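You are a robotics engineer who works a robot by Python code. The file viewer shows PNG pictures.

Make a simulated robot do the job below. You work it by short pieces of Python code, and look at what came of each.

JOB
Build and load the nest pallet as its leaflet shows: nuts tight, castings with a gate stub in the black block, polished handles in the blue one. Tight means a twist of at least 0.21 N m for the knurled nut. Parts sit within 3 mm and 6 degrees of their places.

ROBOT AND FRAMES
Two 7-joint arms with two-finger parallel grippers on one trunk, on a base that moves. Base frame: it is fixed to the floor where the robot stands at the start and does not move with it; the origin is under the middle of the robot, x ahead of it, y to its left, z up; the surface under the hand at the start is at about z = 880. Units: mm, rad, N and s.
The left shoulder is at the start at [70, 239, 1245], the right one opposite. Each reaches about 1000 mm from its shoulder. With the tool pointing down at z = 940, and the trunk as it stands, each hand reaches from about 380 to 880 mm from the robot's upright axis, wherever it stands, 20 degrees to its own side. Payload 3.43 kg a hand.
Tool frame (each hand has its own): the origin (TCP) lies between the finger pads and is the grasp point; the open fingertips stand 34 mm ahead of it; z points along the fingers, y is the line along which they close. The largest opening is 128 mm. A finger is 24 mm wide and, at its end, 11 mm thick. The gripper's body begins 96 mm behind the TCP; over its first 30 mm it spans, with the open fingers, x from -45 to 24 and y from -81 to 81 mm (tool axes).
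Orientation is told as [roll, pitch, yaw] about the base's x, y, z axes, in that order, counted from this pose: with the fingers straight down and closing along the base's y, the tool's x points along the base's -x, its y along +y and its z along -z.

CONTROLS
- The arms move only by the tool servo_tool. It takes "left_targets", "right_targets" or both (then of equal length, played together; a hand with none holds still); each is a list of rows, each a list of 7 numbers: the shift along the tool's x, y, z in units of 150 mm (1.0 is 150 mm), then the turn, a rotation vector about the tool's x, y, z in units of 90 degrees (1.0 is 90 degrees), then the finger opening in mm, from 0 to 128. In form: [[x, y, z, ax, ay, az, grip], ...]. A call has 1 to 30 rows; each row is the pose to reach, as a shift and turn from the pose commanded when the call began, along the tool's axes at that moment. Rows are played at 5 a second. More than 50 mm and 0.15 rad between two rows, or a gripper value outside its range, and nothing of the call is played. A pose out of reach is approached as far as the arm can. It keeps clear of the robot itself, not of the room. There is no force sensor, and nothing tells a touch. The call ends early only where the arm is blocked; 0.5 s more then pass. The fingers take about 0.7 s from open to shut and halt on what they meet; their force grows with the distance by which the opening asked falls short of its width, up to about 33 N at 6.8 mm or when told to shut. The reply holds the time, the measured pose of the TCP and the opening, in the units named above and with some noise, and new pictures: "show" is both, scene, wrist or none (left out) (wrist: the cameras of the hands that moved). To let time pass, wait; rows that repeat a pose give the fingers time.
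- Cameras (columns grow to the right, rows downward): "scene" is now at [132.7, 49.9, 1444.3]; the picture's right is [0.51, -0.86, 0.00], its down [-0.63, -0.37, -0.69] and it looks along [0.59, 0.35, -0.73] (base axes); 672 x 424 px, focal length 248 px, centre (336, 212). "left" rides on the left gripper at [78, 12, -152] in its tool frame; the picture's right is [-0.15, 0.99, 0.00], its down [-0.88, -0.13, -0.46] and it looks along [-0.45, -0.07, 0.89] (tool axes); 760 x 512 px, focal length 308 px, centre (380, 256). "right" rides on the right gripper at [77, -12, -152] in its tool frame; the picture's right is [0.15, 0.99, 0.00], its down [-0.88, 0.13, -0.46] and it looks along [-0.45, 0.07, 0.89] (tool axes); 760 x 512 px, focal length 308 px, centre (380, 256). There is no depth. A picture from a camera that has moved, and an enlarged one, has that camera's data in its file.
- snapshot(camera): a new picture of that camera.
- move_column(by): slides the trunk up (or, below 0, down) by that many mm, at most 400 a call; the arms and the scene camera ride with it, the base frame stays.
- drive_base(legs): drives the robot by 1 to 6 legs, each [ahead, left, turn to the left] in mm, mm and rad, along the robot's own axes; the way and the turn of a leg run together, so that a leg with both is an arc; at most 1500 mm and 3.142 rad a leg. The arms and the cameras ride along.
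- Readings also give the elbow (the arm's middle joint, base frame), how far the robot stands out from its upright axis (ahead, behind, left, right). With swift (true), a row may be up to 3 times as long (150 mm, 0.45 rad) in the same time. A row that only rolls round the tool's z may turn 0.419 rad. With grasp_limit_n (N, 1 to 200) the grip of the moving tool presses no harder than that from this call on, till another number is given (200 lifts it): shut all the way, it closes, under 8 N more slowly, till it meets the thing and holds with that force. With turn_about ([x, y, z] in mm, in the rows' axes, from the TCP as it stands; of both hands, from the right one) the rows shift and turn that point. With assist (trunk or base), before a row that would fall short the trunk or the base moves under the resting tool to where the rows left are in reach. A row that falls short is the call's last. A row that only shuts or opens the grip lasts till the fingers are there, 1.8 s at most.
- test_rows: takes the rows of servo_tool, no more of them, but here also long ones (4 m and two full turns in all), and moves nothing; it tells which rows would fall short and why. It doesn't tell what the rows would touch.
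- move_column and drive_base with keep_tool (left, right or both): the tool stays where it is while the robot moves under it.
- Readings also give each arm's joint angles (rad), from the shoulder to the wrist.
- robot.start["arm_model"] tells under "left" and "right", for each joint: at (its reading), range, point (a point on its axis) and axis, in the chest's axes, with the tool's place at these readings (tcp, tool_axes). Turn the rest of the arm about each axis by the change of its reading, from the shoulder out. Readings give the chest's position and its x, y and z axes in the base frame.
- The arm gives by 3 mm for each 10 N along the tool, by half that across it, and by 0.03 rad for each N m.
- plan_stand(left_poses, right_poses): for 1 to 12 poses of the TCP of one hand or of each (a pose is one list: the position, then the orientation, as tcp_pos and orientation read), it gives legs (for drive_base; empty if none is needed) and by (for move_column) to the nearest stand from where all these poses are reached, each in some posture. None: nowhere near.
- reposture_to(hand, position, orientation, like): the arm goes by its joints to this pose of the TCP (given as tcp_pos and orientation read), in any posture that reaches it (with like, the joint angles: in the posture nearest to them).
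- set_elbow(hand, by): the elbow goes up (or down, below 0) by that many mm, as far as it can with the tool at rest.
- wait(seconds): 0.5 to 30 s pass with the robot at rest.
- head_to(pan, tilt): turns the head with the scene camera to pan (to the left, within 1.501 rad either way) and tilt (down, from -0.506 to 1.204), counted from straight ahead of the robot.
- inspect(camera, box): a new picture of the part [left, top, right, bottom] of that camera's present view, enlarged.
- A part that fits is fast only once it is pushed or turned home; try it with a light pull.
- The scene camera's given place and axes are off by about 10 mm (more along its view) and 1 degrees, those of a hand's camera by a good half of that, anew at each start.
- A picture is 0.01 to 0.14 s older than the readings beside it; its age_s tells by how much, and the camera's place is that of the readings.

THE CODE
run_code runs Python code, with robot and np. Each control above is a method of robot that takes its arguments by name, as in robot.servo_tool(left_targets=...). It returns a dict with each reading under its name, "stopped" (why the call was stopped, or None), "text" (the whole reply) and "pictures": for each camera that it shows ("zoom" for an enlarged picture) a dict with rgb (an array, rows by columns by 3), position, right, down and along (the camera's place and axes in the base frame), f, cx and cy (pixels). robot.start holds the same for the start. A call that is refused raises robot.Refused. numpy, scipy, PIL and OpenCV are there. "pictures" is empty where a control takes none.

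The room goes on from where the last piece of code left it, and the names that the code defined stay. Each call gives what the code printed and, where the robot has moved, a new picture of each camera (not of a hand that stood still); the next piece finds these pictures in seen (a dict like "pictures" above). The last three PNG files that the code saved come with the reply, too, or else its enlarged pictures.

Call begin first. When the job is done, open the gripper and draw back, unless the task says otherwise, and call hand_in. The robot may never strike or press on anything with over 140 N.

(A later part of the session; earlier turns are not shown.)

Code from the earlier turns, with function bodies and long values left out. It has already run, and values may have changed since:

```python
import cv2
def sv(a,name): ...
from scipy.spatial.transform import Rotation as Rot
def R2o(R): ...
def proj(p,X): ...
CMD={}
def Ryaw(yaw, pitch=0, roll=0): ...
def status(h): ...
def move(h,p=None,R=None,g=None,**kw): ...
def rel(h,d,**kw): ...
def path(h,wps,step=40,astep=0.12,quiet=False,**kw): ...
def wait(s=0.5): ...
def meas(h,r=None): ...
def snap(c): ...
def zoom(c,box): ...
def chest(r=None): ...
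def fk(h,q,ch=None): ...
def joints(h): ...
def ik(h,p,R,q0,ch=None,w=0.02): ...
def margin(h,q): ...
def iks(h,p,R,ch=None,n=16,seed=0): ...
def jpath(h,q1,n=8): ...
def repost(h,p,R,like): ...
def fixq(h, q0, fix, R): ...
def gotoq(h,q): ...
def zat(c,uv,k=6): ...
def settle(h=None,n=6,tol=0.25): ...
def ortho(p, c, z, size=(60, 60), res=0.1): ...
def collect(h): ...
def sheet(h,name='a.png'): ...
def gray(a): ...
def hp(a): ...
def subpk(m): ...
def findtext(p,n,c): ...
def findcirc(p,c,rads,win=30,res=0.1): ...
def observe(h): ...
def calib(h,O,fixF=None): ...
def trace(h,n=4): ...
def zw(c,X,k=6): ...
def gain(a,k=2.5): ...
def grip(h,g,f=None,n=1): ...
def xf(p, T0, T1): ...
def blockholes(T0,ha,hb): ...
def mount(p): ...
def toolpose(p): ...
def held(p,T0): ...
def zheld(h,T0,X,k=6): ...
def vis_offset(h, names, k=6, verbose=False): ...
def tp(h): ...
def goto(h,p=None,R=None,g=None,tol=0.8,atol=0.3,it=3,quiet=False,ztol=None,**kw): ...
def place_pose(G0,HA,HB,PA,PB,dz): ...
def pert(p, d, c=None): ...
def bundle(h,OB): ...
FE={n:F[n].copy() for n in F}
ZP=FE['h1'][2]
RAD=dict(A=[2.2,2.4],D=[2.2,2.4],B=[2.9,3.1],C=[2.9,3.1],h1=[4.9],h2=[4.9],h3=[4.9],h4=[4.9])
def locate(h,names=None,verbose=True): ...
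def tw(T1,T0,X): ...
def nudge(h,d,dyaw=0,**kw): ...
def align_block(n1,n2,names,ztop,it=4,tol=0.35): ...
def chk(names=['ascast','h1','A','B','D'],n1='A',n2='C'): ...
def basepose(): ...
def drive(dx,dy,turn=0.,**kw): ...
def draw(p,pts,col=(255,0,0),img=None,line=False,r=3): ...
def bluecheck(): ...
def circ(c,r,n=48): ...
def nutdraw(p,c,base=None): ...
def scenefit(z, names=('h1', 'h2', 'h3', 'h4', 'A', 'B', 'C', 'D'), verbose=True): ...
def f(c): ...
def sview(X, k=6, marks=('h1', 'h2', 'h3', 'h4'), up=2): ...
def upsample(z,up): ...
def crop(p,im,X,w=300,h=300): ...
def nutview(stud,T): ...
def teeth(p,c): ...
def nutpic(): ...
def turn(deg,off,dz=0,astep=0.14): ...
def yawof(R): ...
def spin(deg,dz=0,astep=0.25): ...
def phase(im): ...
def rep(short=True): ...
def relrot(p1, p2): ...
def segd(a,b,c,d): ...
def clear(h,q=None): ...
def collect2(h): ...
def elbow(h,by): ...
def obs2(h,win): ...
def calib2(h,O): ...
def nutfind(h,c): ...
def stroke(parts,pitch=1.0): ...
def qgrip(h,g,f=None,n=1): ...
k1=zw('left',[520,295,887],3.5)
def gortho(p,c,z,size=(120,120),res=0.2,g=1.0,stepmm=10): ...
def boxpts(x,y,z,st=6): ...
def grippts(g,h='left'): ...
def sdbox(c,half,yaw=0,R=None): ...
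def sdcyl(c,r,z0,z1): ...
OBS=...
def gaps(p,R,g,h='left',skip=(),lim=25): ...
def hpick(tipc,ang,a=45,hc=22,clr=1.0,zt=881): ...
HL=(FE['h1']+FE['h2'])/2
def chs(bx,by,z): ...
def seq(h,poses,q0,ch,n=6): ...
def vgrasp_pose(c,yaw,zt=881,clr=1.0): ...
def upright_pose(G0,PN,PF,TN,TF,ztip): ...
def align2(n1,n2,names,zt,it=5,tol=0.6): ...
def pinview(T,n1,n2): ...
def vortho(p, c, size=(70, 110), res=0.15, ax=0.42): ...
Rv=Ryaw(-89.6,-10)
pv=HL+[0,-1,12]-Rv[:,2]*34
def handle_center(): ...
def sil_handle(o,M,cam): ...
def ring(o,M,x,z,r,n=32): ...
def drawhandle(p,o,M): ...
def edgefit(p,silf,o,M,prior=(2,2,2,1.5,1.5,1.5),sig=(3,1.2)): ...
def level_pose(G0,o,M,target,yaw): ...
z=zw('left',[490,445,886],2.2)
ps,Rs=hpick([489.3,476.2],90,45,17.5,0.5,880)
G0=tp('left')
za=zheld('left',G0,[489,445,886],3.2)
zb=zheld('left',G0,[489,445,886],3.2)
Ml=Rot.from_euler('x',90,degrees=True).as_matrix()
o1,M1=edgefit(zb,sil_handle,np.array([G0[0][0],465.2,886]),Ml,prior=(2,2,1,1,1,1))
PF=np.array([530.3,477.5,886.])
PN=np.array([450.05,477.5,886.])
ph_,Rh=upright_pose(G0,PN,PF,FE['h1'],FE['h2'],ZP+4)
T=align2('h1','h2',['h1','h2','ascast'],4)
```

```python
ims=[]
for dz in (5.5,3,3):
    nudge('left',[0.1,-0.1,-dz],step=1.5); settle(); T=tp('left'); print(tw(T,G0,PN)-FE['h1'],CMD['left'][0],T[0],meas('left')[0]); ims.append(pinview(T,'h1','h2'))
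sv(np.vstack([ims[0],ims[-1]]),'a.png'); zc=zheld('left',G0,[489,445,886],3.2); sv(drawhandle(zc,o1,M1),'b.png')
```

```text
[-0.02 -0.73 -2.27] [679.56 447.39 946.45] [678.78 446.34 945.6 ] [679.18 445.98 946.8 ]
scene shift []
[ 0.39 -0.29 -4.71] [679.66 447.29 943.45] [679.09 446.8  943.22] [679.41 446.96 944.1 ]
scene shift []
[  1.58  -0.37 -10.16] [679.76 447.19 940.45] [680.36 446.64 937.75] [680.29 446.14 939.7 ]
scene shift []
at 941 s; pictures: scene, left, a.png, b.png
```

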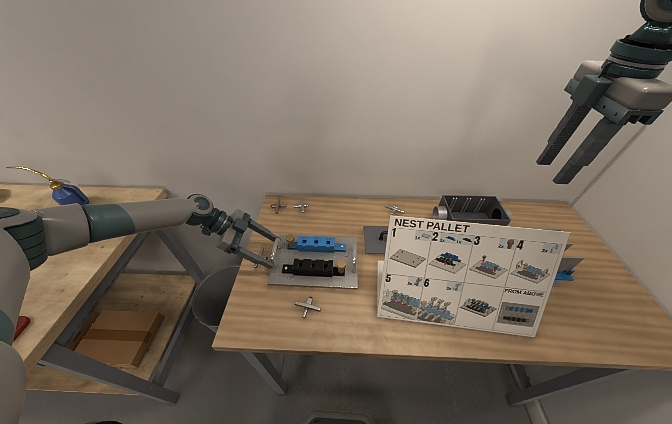

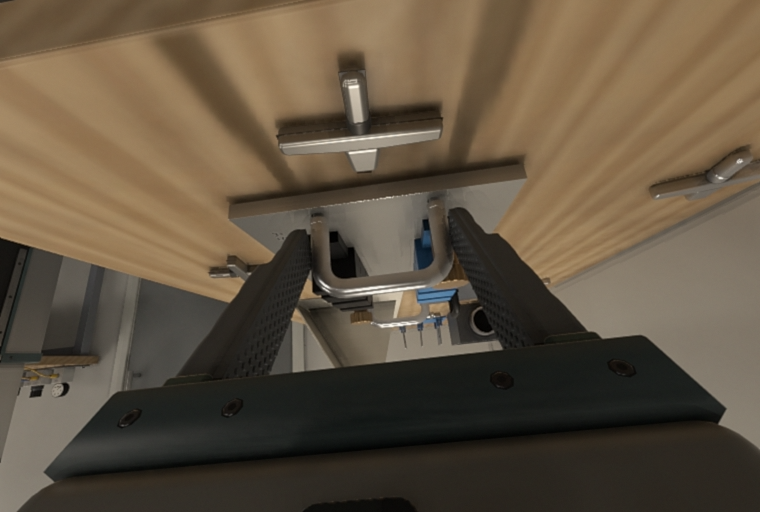

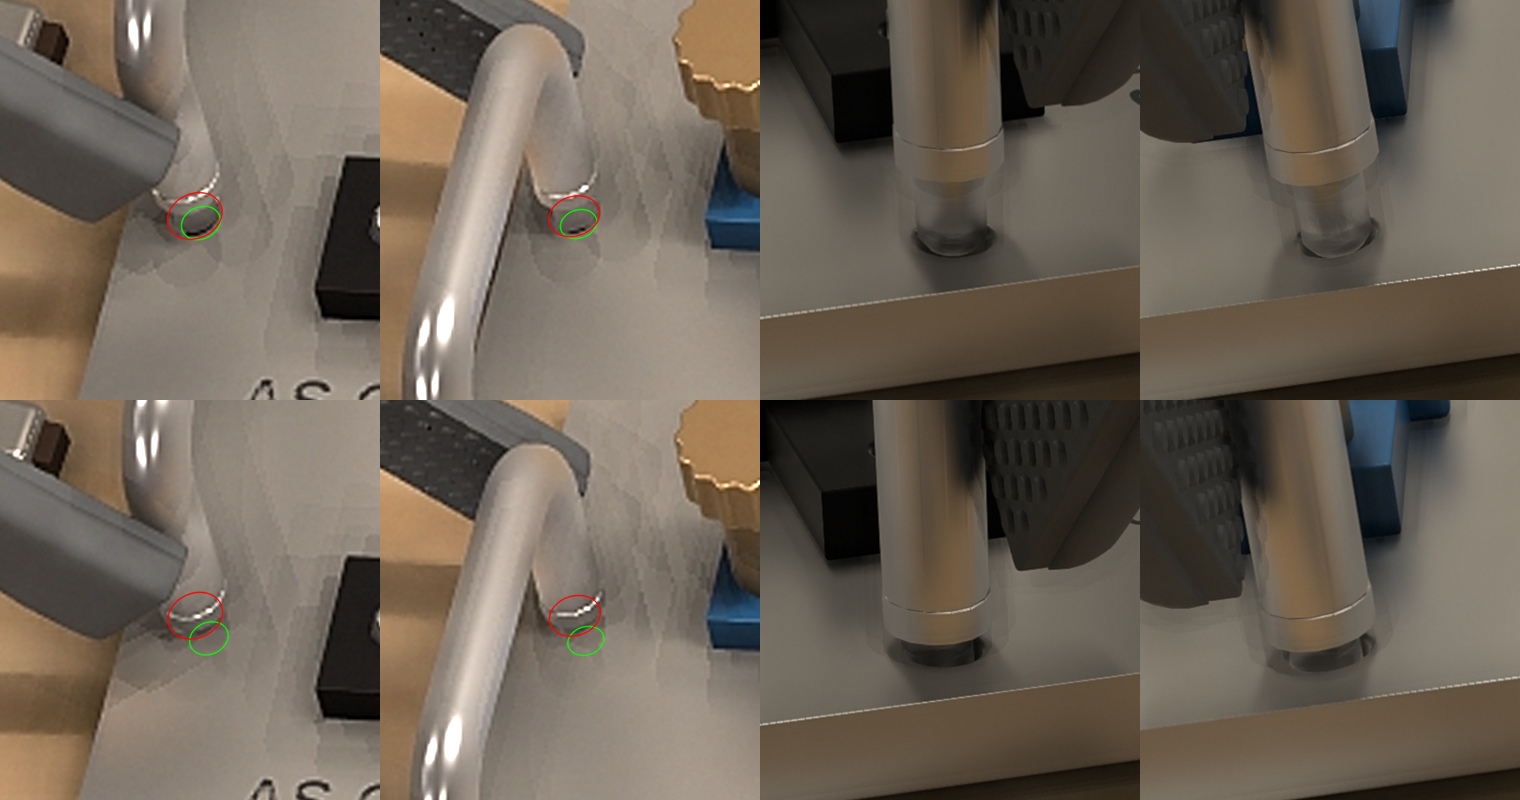

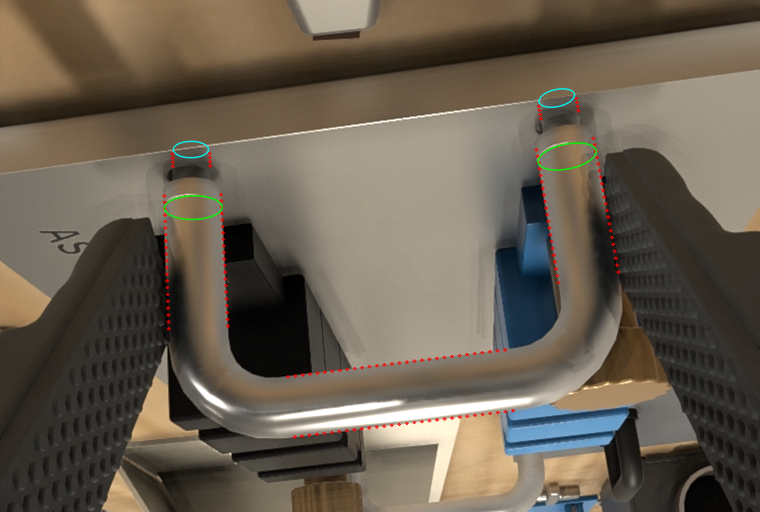

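```python
qgrip('left',112); wait(1.0)
rel('left',[0,25,45],step=10)
move('left',pv+[0,0,80],Rv,step=20); goto('left',pv+[0,0,40],Rv,106,tol=1.0,step=15,it=1)
goto('left',pv,tol=0.9,step=8,it=2)
grip('left',0,200,n=3)
def ztrack(h):
    settle(); return f'cmd {CMD[h][0][2]:.1f} cam {tp(h)[0].round(1)} read {meas(h)[0].round(1)}'
pics=[snap('left')]; print(ztrack('left'))
for dz in (-3.5,-3.5,7,4):
    nudge('left',[0,0,dz],step=1.5); print(dz,ztrack('left')); pics.append(zat('left',(380,215),4))
sv(np.hstack([pics[2]['rgb'],pics[4]['rgb']]),'a.png')
```

```text
left pos [679.72 471.85 985.7 ] rpy [ -0.34 -44.63 -89.38] gap 111.8 | err [-0.04 -0.34  0.25] [-0.01  0.03  0.15]
left pos [ 680.36  424.92 1018.2 ] rpy [ -0.23 -10.08 -89.61] gap 111.8 | err [ 1.3  -0.75 -1.61] [-0.09  0.23 -0.05]
left at [680.28 427.19 979.47] camerr [ 1.22  1.52 -0.34] [ 0.18 -0.16 -0.04] readerr [ 1.24  1.59 -1.01] gap 106.0 it 1
left at [678.78 427.33 941.53] camerr [-0.28  1.66  1.72] [-0.23 -0.06 -0.13] readerr [-1.14  1.43  0.69] gap 106.0 it 2
left pos [677.64 427.52 940.2 ] rpy [ -0.   -10.26 -89.67] gap 90.0 | err [-1.42  1.84  0.39] [-0.26 -0.   -0.07]
cmd 939.8 cam [678.6 427.7 941.3] read [677.6 427.5 940.2]
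-3.5 cmd 936.3 cam [678.6 427.7 941.2] read [677.6 427.5 940.2]
-3.5 cmd 932.8 cam [678.6 427.7 941.3] read [677.6 427.5 940.2]
7 cmd 939.8 cam [678.5 427.7 941.3] read [677.6 427.5 940.2]
4 cmd 943.8 cam [678.8 427.4 939.4] read [679.3 427.6 941. ]
at 963 s; pictures: scene, left, a.png
```

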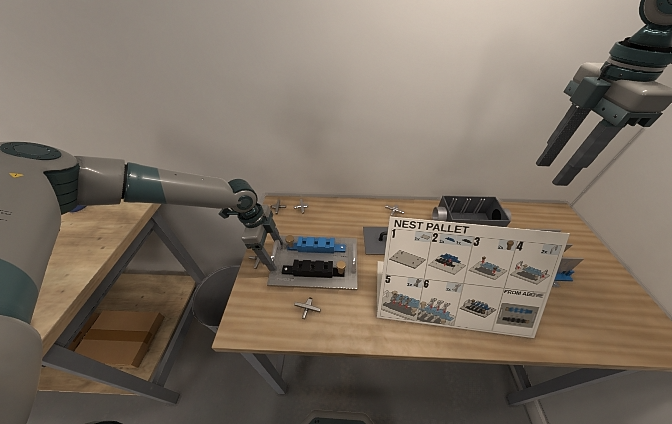

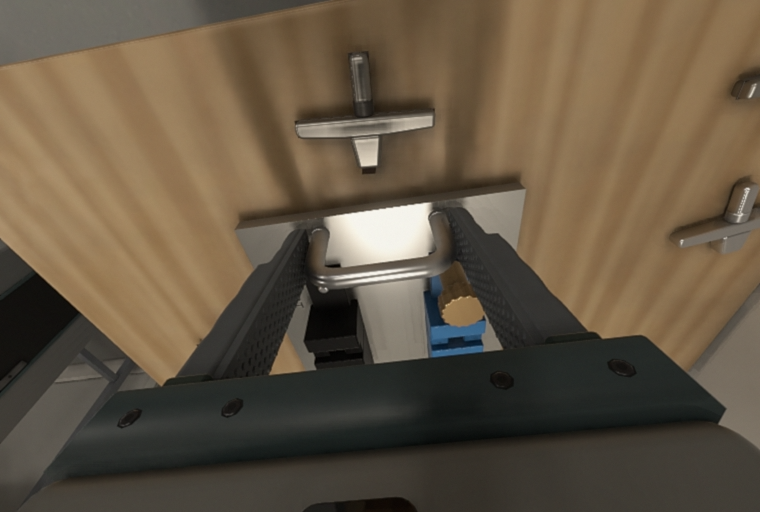

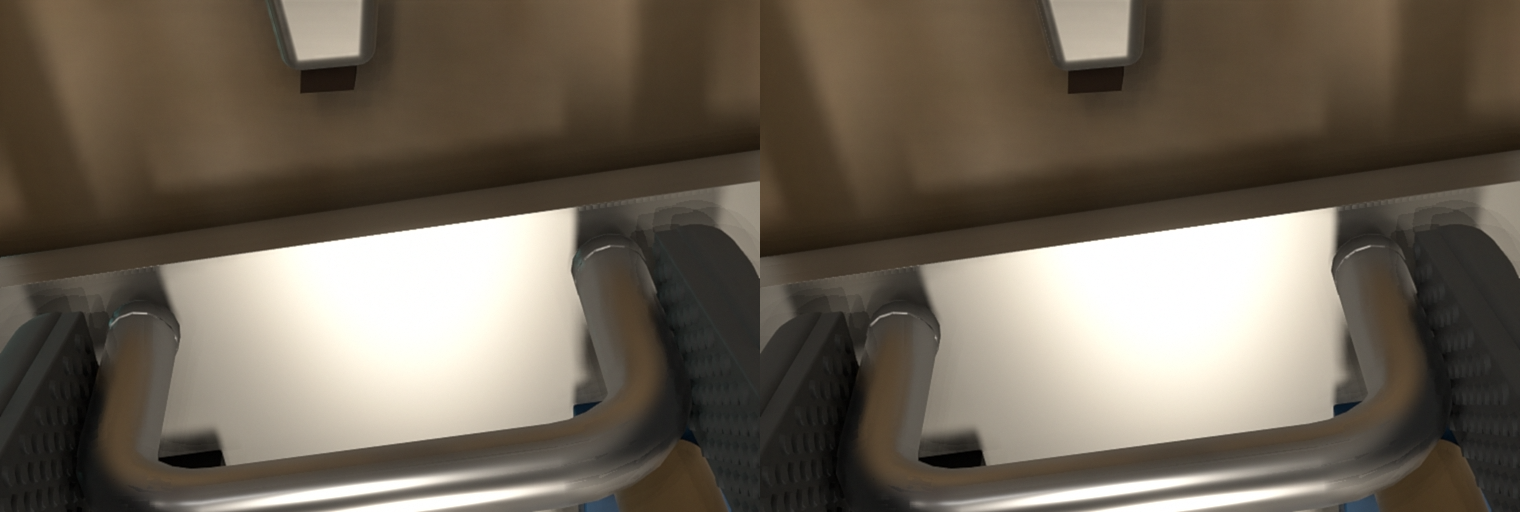

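```python
nudge('left',[0,0,1.0],step=1.5); wait(3); print(ztrack('left')); p5=zat('left',(380,215),4)
print(cv2.phaseCorrelate(gray(pics[2]['rgb'])[:120,200:450],gray(p5['rgb'])[:120,200:450]))
nudge('left',[0,0,-11],step=2); wait(0.5); nudge('left',[0,0,6],step=2); wait(0.5)
qgrip('left',108); wait(0.7)
rel('left',[0,4,35],step=8); rel('left',[0,10,45],step=12)
OBS['hL']=sdbox(HL+[0,0,28],[46.2,6,28],0.4)
move('left',[683,440,1030],Ryaw(-90),100); settle()
k3=zw('left',[683,490,886],3.5); sv(np.hstack([gortho(k3,[683,490],890,(100,100),0.15),gortho(k3,[683,490],886,(100,100),0.15)]),'a.png')
```

```text
cmd 944.8 cam [677.5 427.  940.3] read [678.8 427.6 941. ]
((11.439184569272214, 0.34210467908938114), 0.938792652130127)
left pos [678.31 431.72 975.1 ] rpy [ -0.   -10.26 -89.44] gap 108.1 | err [-0.75  2.05  0.29] [-0.26 -0.    0.16]
left pos [ 676.71  442.38 1021.9 ] rpy [ -0.   -10.26 -89.44] gap 108.1 | err [-2.35  2.71  2.09] [-0.26 -0.    0.16]
left pos [ 682.12  443.73 1032.  ] rpy [  0.29  -0.29 -89.9 ] gap 100.1 | err [-0.88  3.73  2.  ] [-0.29 -0.29  0.1 ]
at 976 s; pictures: scene, left, a.png
```

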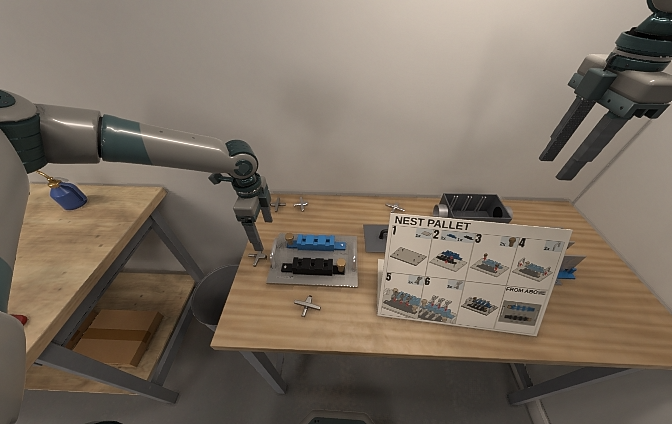

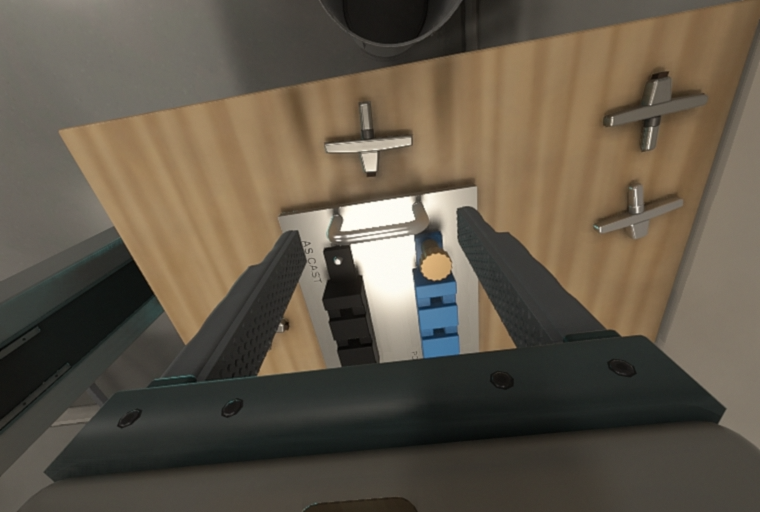

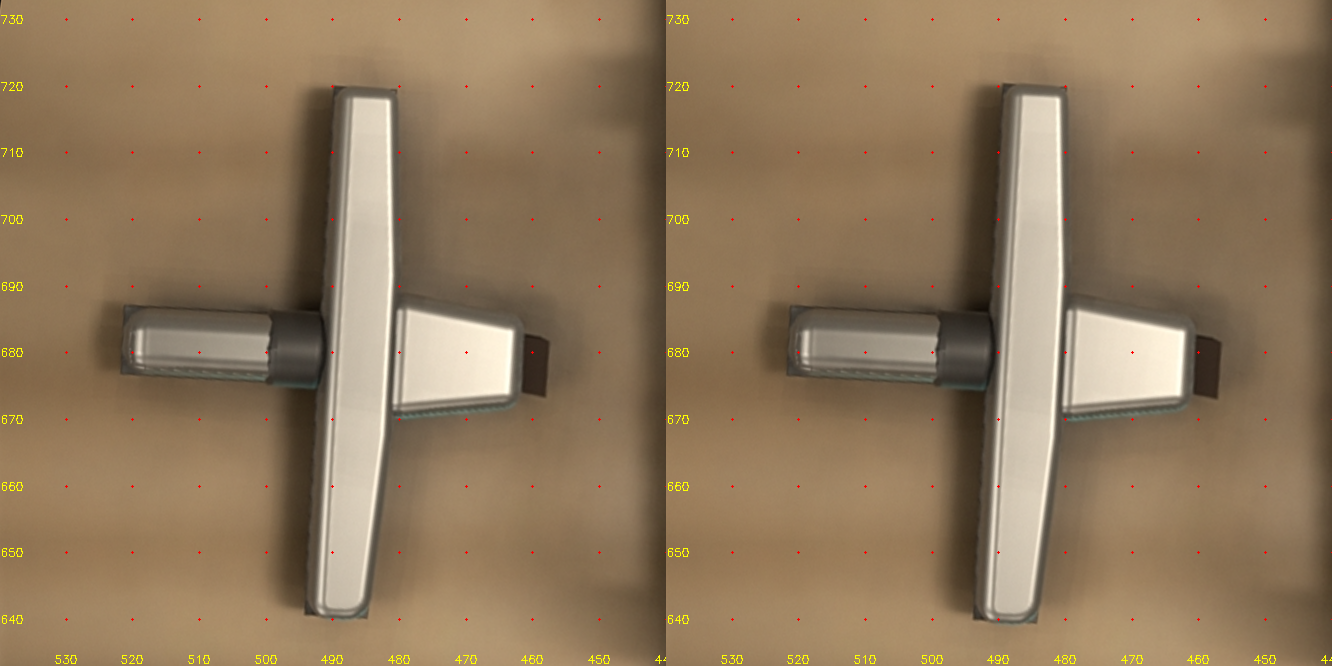

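```python
def marks(h,names=('A','D','pol','ascast')):
    s=snap(h); O=[]
    for n in names:
        X=FE[n]; uv=proj(s,X)
        if (X-s['position'])@s['along']<0 or not(5<uv[0]<755 and 5<uv[1]<360): continue
        z=zat(h,uv,6 if n in RAD else 4)
        if n in RAD: Xs,sc,_=findcirc(z,X,RAD[n],win=2*RAD[n][-1]+9); ok=sc>0.5
        else: Xs,sc=findtext(z,n,X); ok=sc>0.7
        if ok: O.append((n,Xs-X))
    print(' '.join(f'{n}{d[:2].round(1)}' for n,d in O)); return O
PV=[]; allm=[]
for pos,R in [([680,320,1040],Ryaw(-90)),([690,300,1030],Ryaw(0)),([660,330,1040],Ryaw(-180)),([680,290,1030],Ryaw(-135)),([650,310,1030],Ryaw(-45))]:
    move('left',pos,R,quiet=True); settle(); allm+=marks('left')
    PV.append((zw('left',[632.8,292,925],3.2),zw('left',[727.3,292.6,925],3.2)))
for n in ('A','D','pol','ascast'):
    d=[x for m,x in allm if m==n]
    if d: print(n,np.mean(d,0),len(d))
```

```text
A[-0.6  0.1] D[0.1 2.4] pol[0.1 1.5] ascast[-0.2  0.7]
A[-1.1  1.8] pol[-0.4  2.3] ascast[-1.1  1.5]
A[-1.1 -0.6] D[0.2 0.1] pol[ 0.2 -0.2] ascast[-1.  -0.6]
A[0.3 0.7] D[0.9 2. ] ascast[0.2 1. ]
A[-0.4  0.2] D[-0.2  0.8] pol[-0.4  0.7] ascast[-1.1  0.6]
A [-0.57  0.44  0.  ] 5
D [0.24 1.33 0.  ] 4
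pol [-0.16  1.11  0.  ] 4
ascast [-0.63  0.64  0.  ] 5
at 997 s; pictures: scene, left, 2502_zoom.png, 2504_zoom.png, 2506_zoom.png
```

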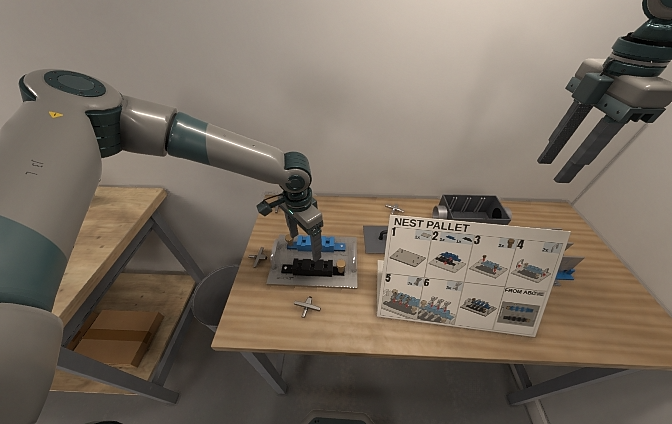

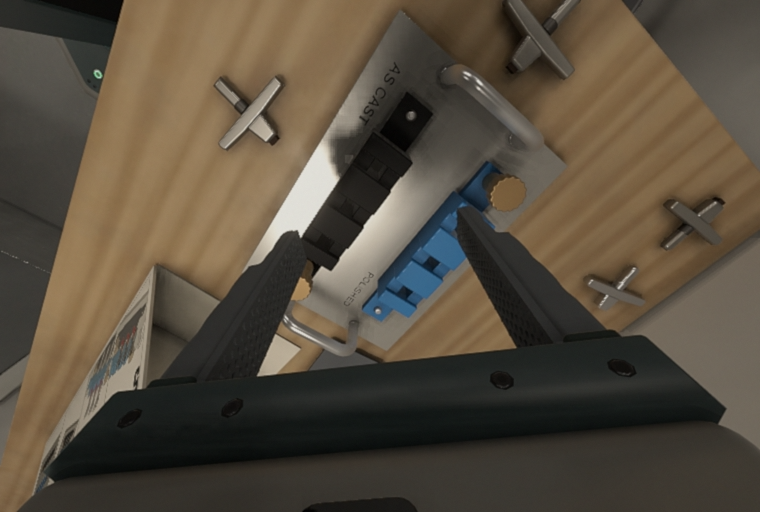

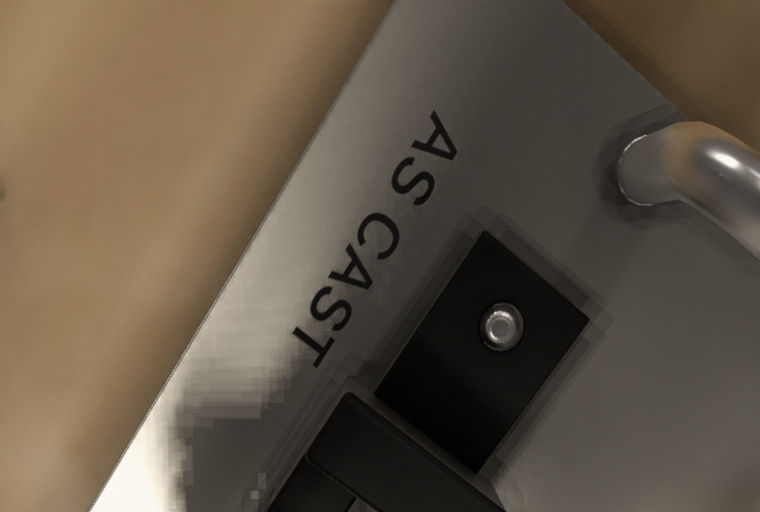

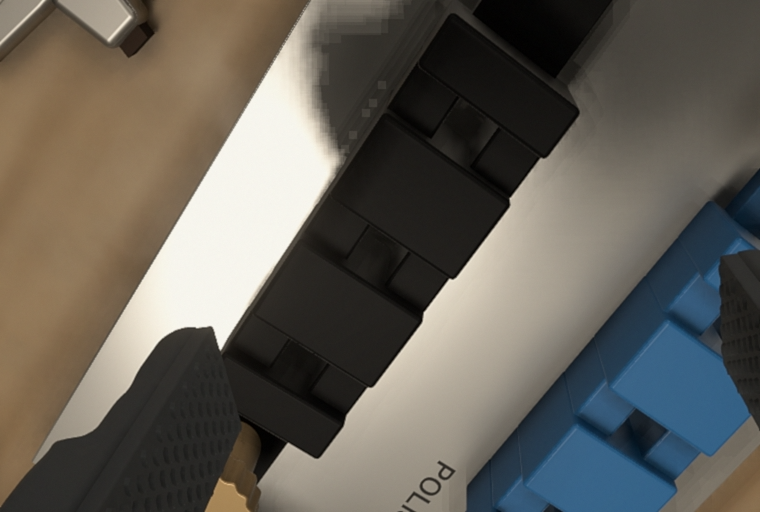

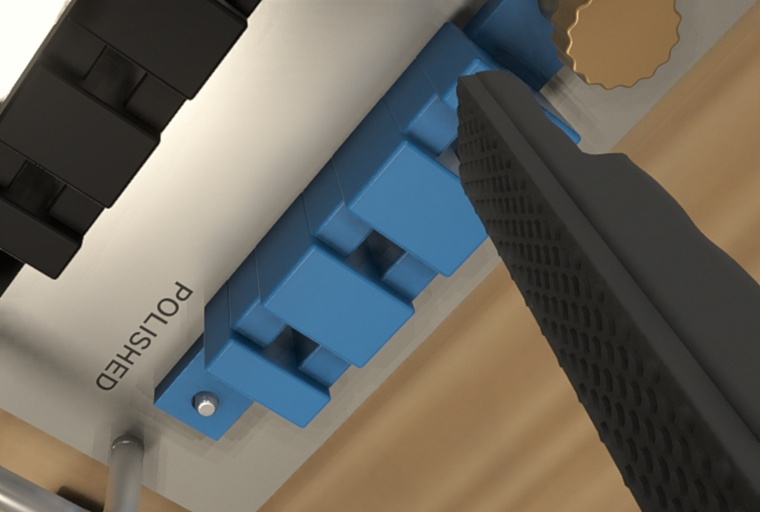

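```python
def remap(allm):
    A_=np.array([FE[n][:2] for n,d in allm]); D_=np.array([d[:2] for n,d in allm]); c=A_.mean(0); t=D_.mean(0); a=A_-c
    th=np.sum(a[:,0]*(D_-t)[:,1]-a[:,1]*(D_-t)[:,0])/np.sum(a**2); print('shift',t,'turn',np.degrees(th))
    M=np.array([[np.cos(th),-np.sin(th)],[np.sin(th),np.cos(th)]])
    for n in FE: FE[n]=np.r_[c+t+M@(FE[n][:2]-c),FE[n][2]]
remap(allm)
HL=(FE['h1']+FE['h2'])/2; HR=(FE['h3']+FE['h4'])/2
KC=(FE['A']+FE['C'])/2; BC=(FE['B']+FE['D'])/2; d=FE['A']-FE['C']+FE['B']-FE['D']; PY=np.degrees(np.arctan2(-d[0],d[1])); print(KC,BC,PY)
sv(np.vstack([np.hstack([gortho(PV[i][0],KC,929,(50,140),0.17,2.2),gortho(PV[i][1],BC,929,(50,140),0.17,1.2)]) for i in (0,1,2,3)]),'a.png')
```

```text
shift [-0.32  0.84] turn 0.2533946425760822
[632.48 292.79 913.24] [726.97 293.79 913.38] 0.6258708680937413
at 997 s; pictures: a.png
```

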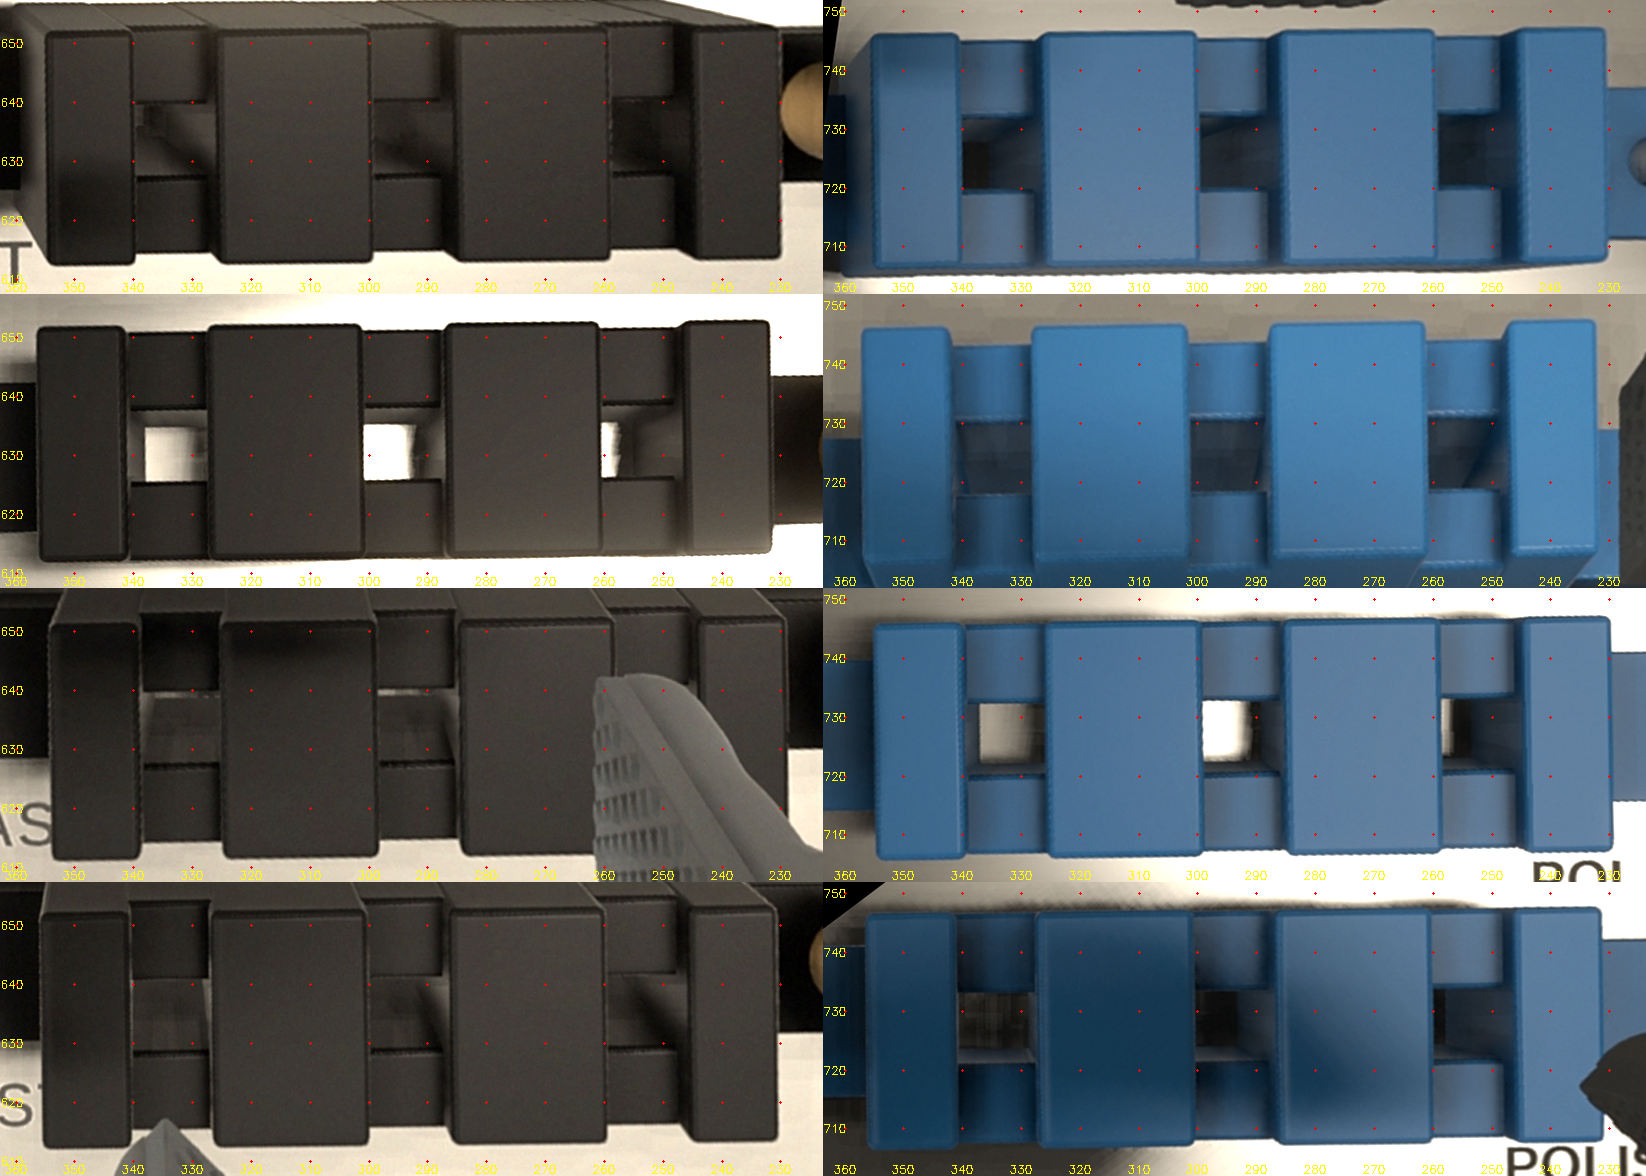

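```python
def cast_edges():
    E=[]
    def seg(a,b,hh,n=None):
        a=np.array(a,float);b=np.array(b,float); L=np.linalg.norm(b-a); t=(b-a)/L; m=np.array([t[1],-t[0]])
        for s in np.linspace(0,1,n or max(2,int(L/1.5))):
            p=a+(b-a)*s
            for sg in (1,-1): E.append(([sg*p[0],0,p[1]],[sg*t[0],0,t[1]],[sg*m[0],0,m[1]],hh))
    seg((8,0),(37,0),6); seg((39.7,2),(39.7,6.5),6,6); seg((37,8.85),(13,11.1),6)
    seg((8.5,13),(6.6,28),6); seg((5.1,-27),(5.1,-10),5); seg((0.5,-29.6),(3,-29.6),5,3)
    return [np.array([e[i] for e in E],float) for i in range(4)]
CE=cast_edges()
def sil_cast(o,M,cam,r=1.5):
    P=CE[0]@M.T+o; Tn=CE[1]@M.T; Mn=CE[2]@M.T; ny=M[:,1]; v=cam-P
    side=np.sign(v@ny); vis=np.sum(v*Mn,1)>0
    C=P-Mn*r+ny*(np.where(vis,-side,side)*(CE[3]-r))[:,None]
    n=np.cross(Tn,v); n/=np.linalg.norm(n,axis=1)[:,None]; n*=np.sign(np.sum(n*Mn,1))[:,None]
    return C+n*r,n
def lyingM(ang):   # stem direction ang (deg); casting z = -stem, y = up
    s=np.array([np.cos(np.radians(ang)),np.sin(np.radians(ang)),0]); z=-s; y=np.array([0,0,1.]); return np.stack([np.cross(y,z),y,z],1)
def drawcast(p,o,M,img=None,g=1.2,col=(255,0,0)): return draw(p,sil_cast(o,M,p['position'])[0],col,r=1,img=gain(p['rgb'],g) if img is None else img)
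def stemang(M): return np.degrees(np.arctan2(-M[1,2],-M[0,2]))
FLAT=(2,2,0.3,0.1,0.1,3)
oc,Mc=edgefit(k3,sil_cast,np.array([680.3,491.7,886]),lyingM(87),prior=FLAT); print(oc,stemang(Mc))
o4,M4=edgefit(k1,sil_cast,np.array([515.5,301,886]),lyingM(168.5),prior=FLAT); print(o4,stemang(M4))
sv(np.hstack([drawcast(k3,oc,Mc),drawcast(k1,o4,M4)]),'a.png')
```

```text
fit [ 1.5  -0.62 -0.04 -0.01  0.   -0.16] 0.577
[681.8  491.08 885.96] 86.84224863766991
fit [-0.47  0.21  0.05  0.01  0.    0.09] 0.715
[515.03 301.21 886.05] 168.58932563342964
at 997 s; pictures: a.png
```

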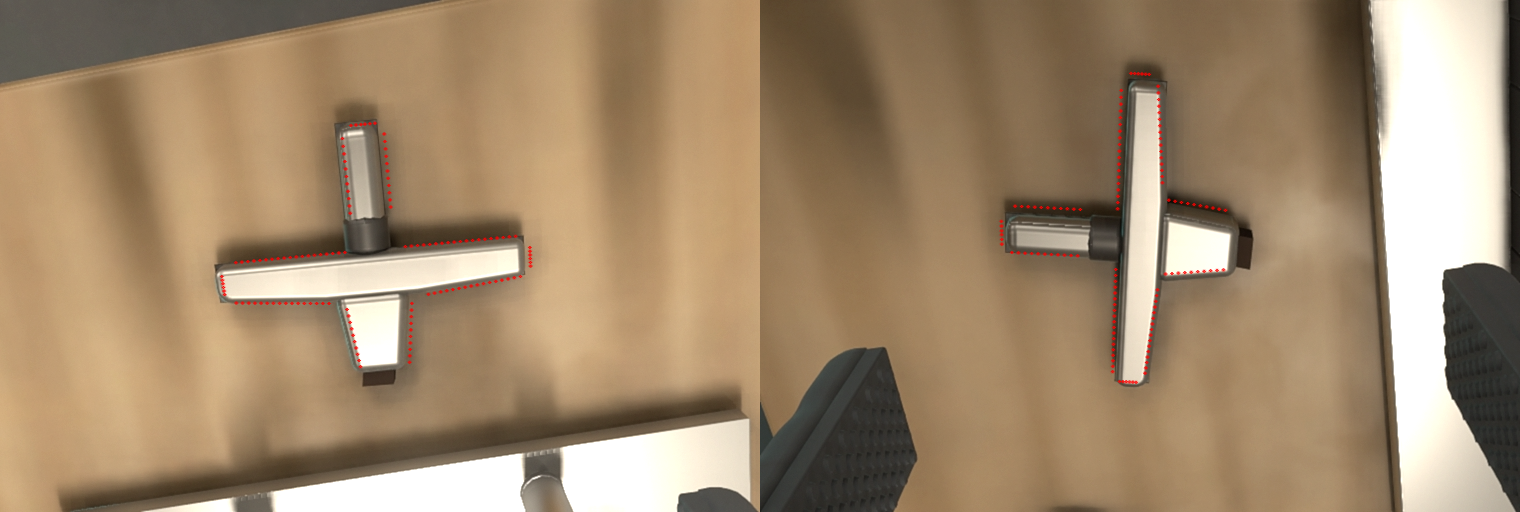

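```python
import inspect as _i
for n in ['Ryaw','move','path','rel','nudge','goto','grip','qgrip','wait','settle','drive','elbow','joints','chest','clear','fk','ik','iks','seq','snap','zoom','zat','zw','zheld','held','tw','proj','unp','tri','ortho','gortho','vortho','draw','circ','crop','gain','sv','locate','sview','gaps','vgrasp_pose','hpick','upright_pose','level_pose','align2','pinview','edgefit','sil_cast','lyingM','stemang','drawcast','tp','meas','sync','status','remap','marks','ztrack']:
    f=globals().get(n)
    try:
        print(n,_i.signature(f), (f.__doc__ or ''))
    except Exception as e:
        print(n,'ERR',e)
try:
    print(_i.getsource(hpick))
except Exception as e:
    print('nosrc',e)
print(status())
print({k:(type(v)) for k,v in OBS.items()})
```

```text
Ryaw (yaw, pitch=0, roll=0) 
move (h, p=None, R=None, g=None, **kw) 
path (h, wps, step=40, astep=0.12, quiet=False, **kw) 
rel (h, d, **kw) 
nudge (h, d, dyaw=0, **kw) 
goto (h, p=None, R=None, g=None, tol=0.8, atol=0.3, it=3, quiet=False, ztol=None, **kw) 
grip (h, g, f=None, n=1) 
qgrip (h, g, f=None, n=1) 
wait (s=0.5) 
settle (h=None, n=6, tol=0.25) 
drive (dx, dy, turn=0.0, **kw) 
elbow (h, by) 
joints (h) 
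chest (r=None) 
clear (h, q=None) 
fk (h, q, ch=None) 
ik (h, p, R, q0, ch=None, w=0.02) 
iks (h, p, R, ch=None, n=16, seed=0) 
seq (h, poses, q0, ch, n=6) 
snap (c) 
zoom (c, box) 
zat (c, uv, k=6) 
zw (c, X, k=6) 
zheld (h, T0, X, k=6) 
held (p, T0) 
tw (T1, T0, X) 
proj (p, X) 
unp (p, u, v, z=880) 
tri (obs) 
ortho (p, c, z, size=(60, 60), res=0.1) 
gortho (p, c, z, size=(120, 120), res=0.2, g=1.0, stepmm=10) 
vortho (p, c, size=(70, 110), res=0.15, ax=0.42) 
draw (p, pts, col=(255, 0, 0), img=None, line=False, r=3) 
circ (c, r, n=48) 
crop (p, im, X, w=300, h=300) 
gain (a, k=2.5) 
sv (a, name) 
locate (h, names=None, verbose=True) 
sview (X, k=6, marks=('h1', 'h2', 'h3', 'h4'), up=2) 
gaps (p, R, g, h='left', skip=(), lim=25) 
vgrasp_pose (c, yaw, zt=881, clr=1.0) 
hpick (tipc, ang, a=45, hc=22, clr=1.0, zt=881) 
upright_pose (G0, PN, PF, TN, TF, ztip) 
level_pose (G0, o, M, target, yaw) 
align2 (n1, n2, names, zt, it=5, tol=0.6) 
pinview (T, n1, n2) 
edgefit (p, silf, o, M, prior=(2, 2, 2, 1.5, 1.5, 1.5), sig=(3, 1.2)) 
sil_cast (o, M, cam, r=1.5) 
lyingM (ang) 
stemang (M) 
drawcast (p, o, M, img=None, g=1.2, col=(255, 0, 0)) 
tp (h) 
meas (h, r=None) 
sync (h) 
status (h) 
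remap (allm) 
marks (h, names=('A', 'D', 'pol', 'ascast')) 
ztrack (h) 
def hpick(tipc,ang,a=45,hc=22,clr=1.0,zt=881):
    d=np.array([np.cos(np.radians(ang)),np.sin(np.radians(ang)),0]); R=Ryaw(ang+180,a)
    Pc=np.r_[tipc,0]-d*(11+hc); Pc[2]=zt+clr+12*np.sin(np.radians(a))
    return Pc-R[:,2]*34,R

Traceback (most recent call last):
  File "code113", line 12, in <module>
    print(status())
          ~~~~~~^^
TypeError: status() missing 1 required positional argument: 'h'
at 997 s; pictures: none, as the robot has not moved
```

```python
for k,v in OBS.items(): print(k, v if not hasattr(v,'shape') else v.shape)
print(FE)
print(status('left')); print(status('right'))
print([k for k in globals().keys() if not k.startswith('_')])
```

```text
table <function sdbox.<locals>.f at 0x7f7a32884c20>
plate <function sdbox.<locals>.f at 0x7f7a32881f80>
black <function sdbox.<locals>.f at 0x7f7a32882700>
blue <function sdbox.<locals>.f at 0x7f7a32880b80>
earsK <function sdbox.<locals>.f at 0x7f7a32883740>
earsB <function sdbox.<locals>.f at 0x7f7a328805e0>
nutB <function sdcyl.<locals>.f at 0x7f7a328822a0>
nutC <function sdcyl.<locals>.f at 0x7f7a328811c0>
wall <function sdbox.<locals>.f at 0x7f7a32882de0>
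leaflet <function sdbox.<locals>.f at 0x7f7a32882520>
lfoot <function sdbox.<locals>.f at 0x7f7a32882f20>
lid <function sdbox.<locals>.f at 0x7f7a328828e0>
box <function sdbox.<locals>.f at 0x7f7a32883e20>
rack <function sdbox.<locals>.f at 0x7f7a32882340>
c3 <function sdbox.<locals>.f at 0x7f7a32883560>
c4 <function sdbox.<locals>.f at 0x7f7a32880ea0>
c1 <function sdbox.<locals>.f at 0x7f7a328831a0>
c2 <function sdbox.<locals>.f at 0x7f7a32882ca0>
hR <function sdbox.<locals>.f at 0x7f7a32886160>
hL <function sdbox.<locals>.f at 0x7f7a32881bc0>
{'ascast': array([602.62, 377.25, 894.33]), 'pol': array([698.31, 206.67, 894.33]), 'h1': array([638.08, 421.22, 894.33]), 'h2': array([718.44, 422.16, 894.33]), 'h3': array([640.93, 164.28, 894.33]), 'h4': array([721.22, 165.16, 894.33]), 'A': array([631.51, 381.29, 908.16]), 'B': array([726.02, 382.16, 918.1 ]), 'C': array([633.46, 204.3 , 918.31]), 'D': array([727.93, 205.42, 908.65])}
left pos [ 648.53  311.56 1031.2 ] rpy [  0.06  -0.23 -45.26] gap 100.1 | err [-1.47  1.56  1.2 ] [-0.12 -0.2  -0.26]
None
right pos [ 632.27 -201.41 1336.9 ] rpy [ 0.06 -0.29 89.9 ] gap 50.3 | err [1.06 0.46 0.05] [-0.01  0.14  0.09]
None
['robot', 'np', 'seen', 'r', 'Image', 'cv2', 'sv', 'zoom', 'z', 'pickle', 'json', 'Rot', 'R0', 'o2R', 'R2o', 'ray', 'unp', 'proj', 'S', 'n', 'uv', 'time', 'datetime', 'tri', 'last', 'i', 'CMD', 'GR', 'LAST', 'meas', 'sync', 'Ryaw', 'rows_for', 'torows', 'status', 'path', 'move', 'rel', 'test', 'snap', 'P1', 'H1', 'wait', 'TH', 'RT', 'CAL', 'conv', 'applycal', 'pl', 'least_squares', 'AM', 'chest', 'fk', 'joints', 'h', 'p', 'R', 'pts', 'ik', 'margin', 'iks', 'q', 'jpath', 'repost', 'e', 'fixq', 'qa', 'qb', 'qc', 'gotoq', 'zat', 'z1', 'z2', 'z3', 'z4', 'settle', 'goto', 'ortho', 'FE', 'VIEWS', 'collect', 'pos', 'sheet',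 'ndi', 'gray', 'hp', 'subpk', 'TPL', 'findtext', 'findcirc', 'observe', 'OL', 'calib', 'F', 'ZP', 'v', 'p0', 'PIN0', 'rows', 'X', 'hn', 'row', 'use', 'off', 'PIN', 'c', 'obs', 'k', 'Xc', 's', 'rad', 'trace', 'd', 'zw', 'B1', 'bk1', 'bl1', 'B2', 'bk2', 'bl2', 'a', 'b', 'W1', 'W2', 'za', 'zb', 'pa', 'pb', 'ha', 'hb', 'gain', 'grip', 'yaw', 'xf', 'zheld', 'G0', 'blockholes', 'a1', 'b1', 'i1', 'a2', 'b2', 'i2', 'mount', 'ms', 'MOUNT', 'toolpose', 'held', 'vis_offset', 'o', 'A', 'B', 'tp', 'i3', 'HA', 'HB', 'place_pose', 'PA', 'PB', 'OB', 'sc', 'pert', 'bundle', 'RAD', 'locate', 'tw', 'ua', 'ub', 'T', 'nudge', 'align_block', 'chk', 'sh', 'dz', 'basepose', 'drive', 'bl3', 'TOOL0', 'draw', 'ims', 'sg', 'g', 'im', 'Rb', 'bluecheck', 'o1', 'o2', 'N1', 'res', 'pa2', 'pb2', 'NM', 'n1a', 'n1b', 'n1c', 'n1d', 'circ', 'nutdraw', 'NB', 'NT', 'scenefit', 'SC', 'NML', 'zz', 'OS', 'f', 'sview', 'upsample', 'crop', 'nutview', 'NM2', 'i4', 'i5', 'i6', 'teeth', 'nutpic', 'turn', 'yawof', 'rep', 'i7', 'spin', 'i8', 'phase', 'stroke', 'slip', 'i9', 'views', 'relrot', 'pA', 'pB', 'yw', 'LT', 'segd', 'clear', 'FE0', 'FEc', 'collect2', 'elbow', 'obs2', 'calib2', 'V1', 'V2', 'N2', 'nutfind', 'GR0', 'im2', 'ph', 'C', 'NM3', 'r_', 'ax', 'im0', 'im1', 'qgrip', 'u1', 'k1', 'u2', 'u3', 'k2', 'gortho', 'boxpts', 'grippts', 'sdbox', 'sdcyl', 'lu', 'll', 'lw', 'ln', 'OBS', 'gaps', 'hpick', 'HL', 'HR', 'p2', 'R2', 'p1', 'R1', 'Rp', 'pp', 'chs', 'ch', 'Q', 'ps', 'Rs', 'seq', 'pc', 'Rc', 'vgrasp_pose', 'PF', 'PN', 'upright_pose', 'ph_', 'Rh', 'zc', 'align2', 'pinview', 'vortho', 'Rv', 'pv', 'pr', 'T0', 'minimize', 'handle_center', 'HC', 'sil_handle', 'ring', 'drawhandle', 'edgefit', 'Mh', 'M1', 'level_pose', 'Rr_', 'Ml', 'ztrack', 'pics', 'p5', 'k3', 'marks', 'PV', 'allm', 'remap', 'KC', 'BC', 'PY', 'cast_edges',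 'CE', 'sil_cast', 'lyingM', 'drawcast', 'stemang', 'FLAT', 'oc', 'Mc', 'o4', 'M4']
at 997 s; pictures: none, as the robot has not moved
```

```python
s=snap('scene'); l=snap('left')
sv(cv2.resize(s['rgb'],None,fx=2,fy=2,interpolation=cv2.INTER_CUBIC),'a.png'); sv(l['rgb'],'b.png')
```

```text
at 997 s; pictures: a.png, b.png
```

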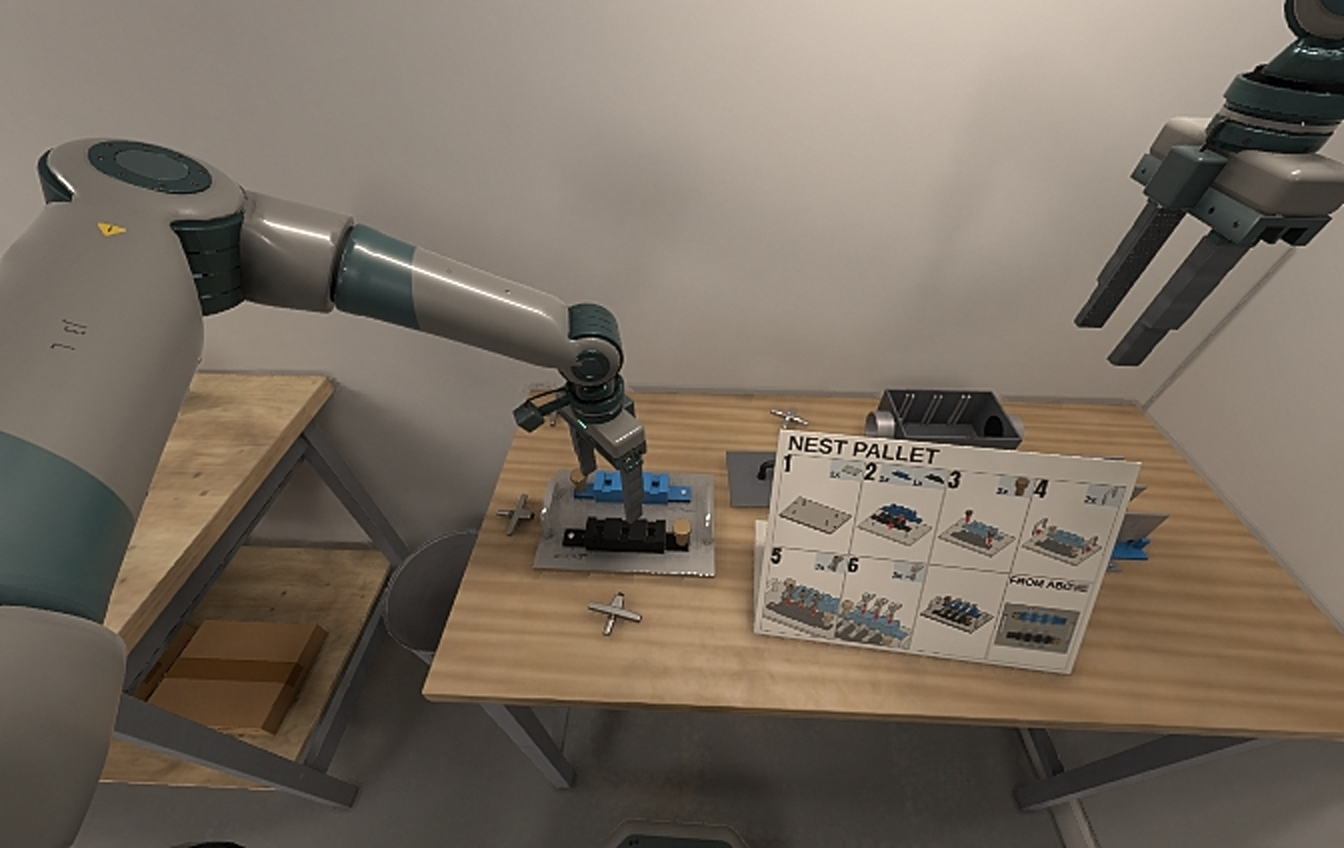

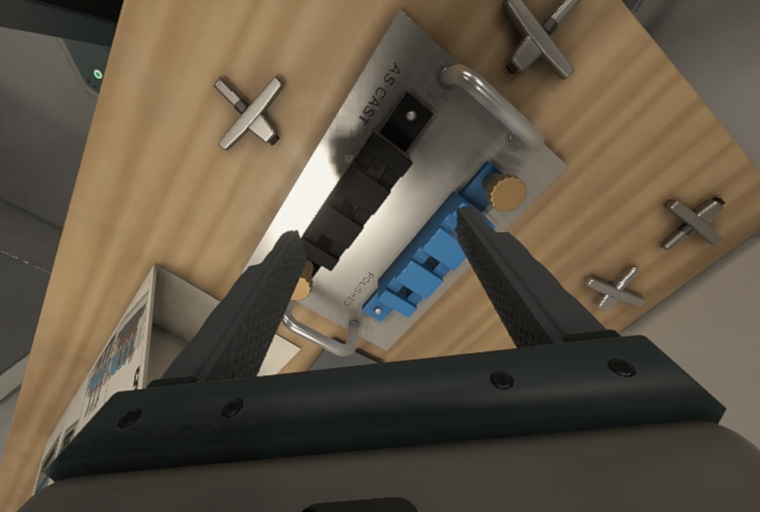

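```python
z1=zoom('scene',[376,268,470,330]); z2=zoom('scene',[450,275,555,340])
sv(cv2.resize(z1['rgb'],None,fx=1.7,fy=1.7,interpolation=cv2.INTER_CUBIC),'a.png'); sv(cv2.resize(z2['rgb'],None,fx=1.7,fy=1.7,interpolation=cv2.INTER_CUBIC),'b.png')
z3=zw('left',[680.3,480,886],5); z4=zw('left',[515.5,301,886],6)
sv(np.hstack([gortho(z3,(680,490),892,(110,110),0.2,1.3),gortho(z4,(515,301),892,(110,110),0.2,1.3)]),'c.png')
```

```text
at 997 s; pictures: a.png, b.png, c.png
```

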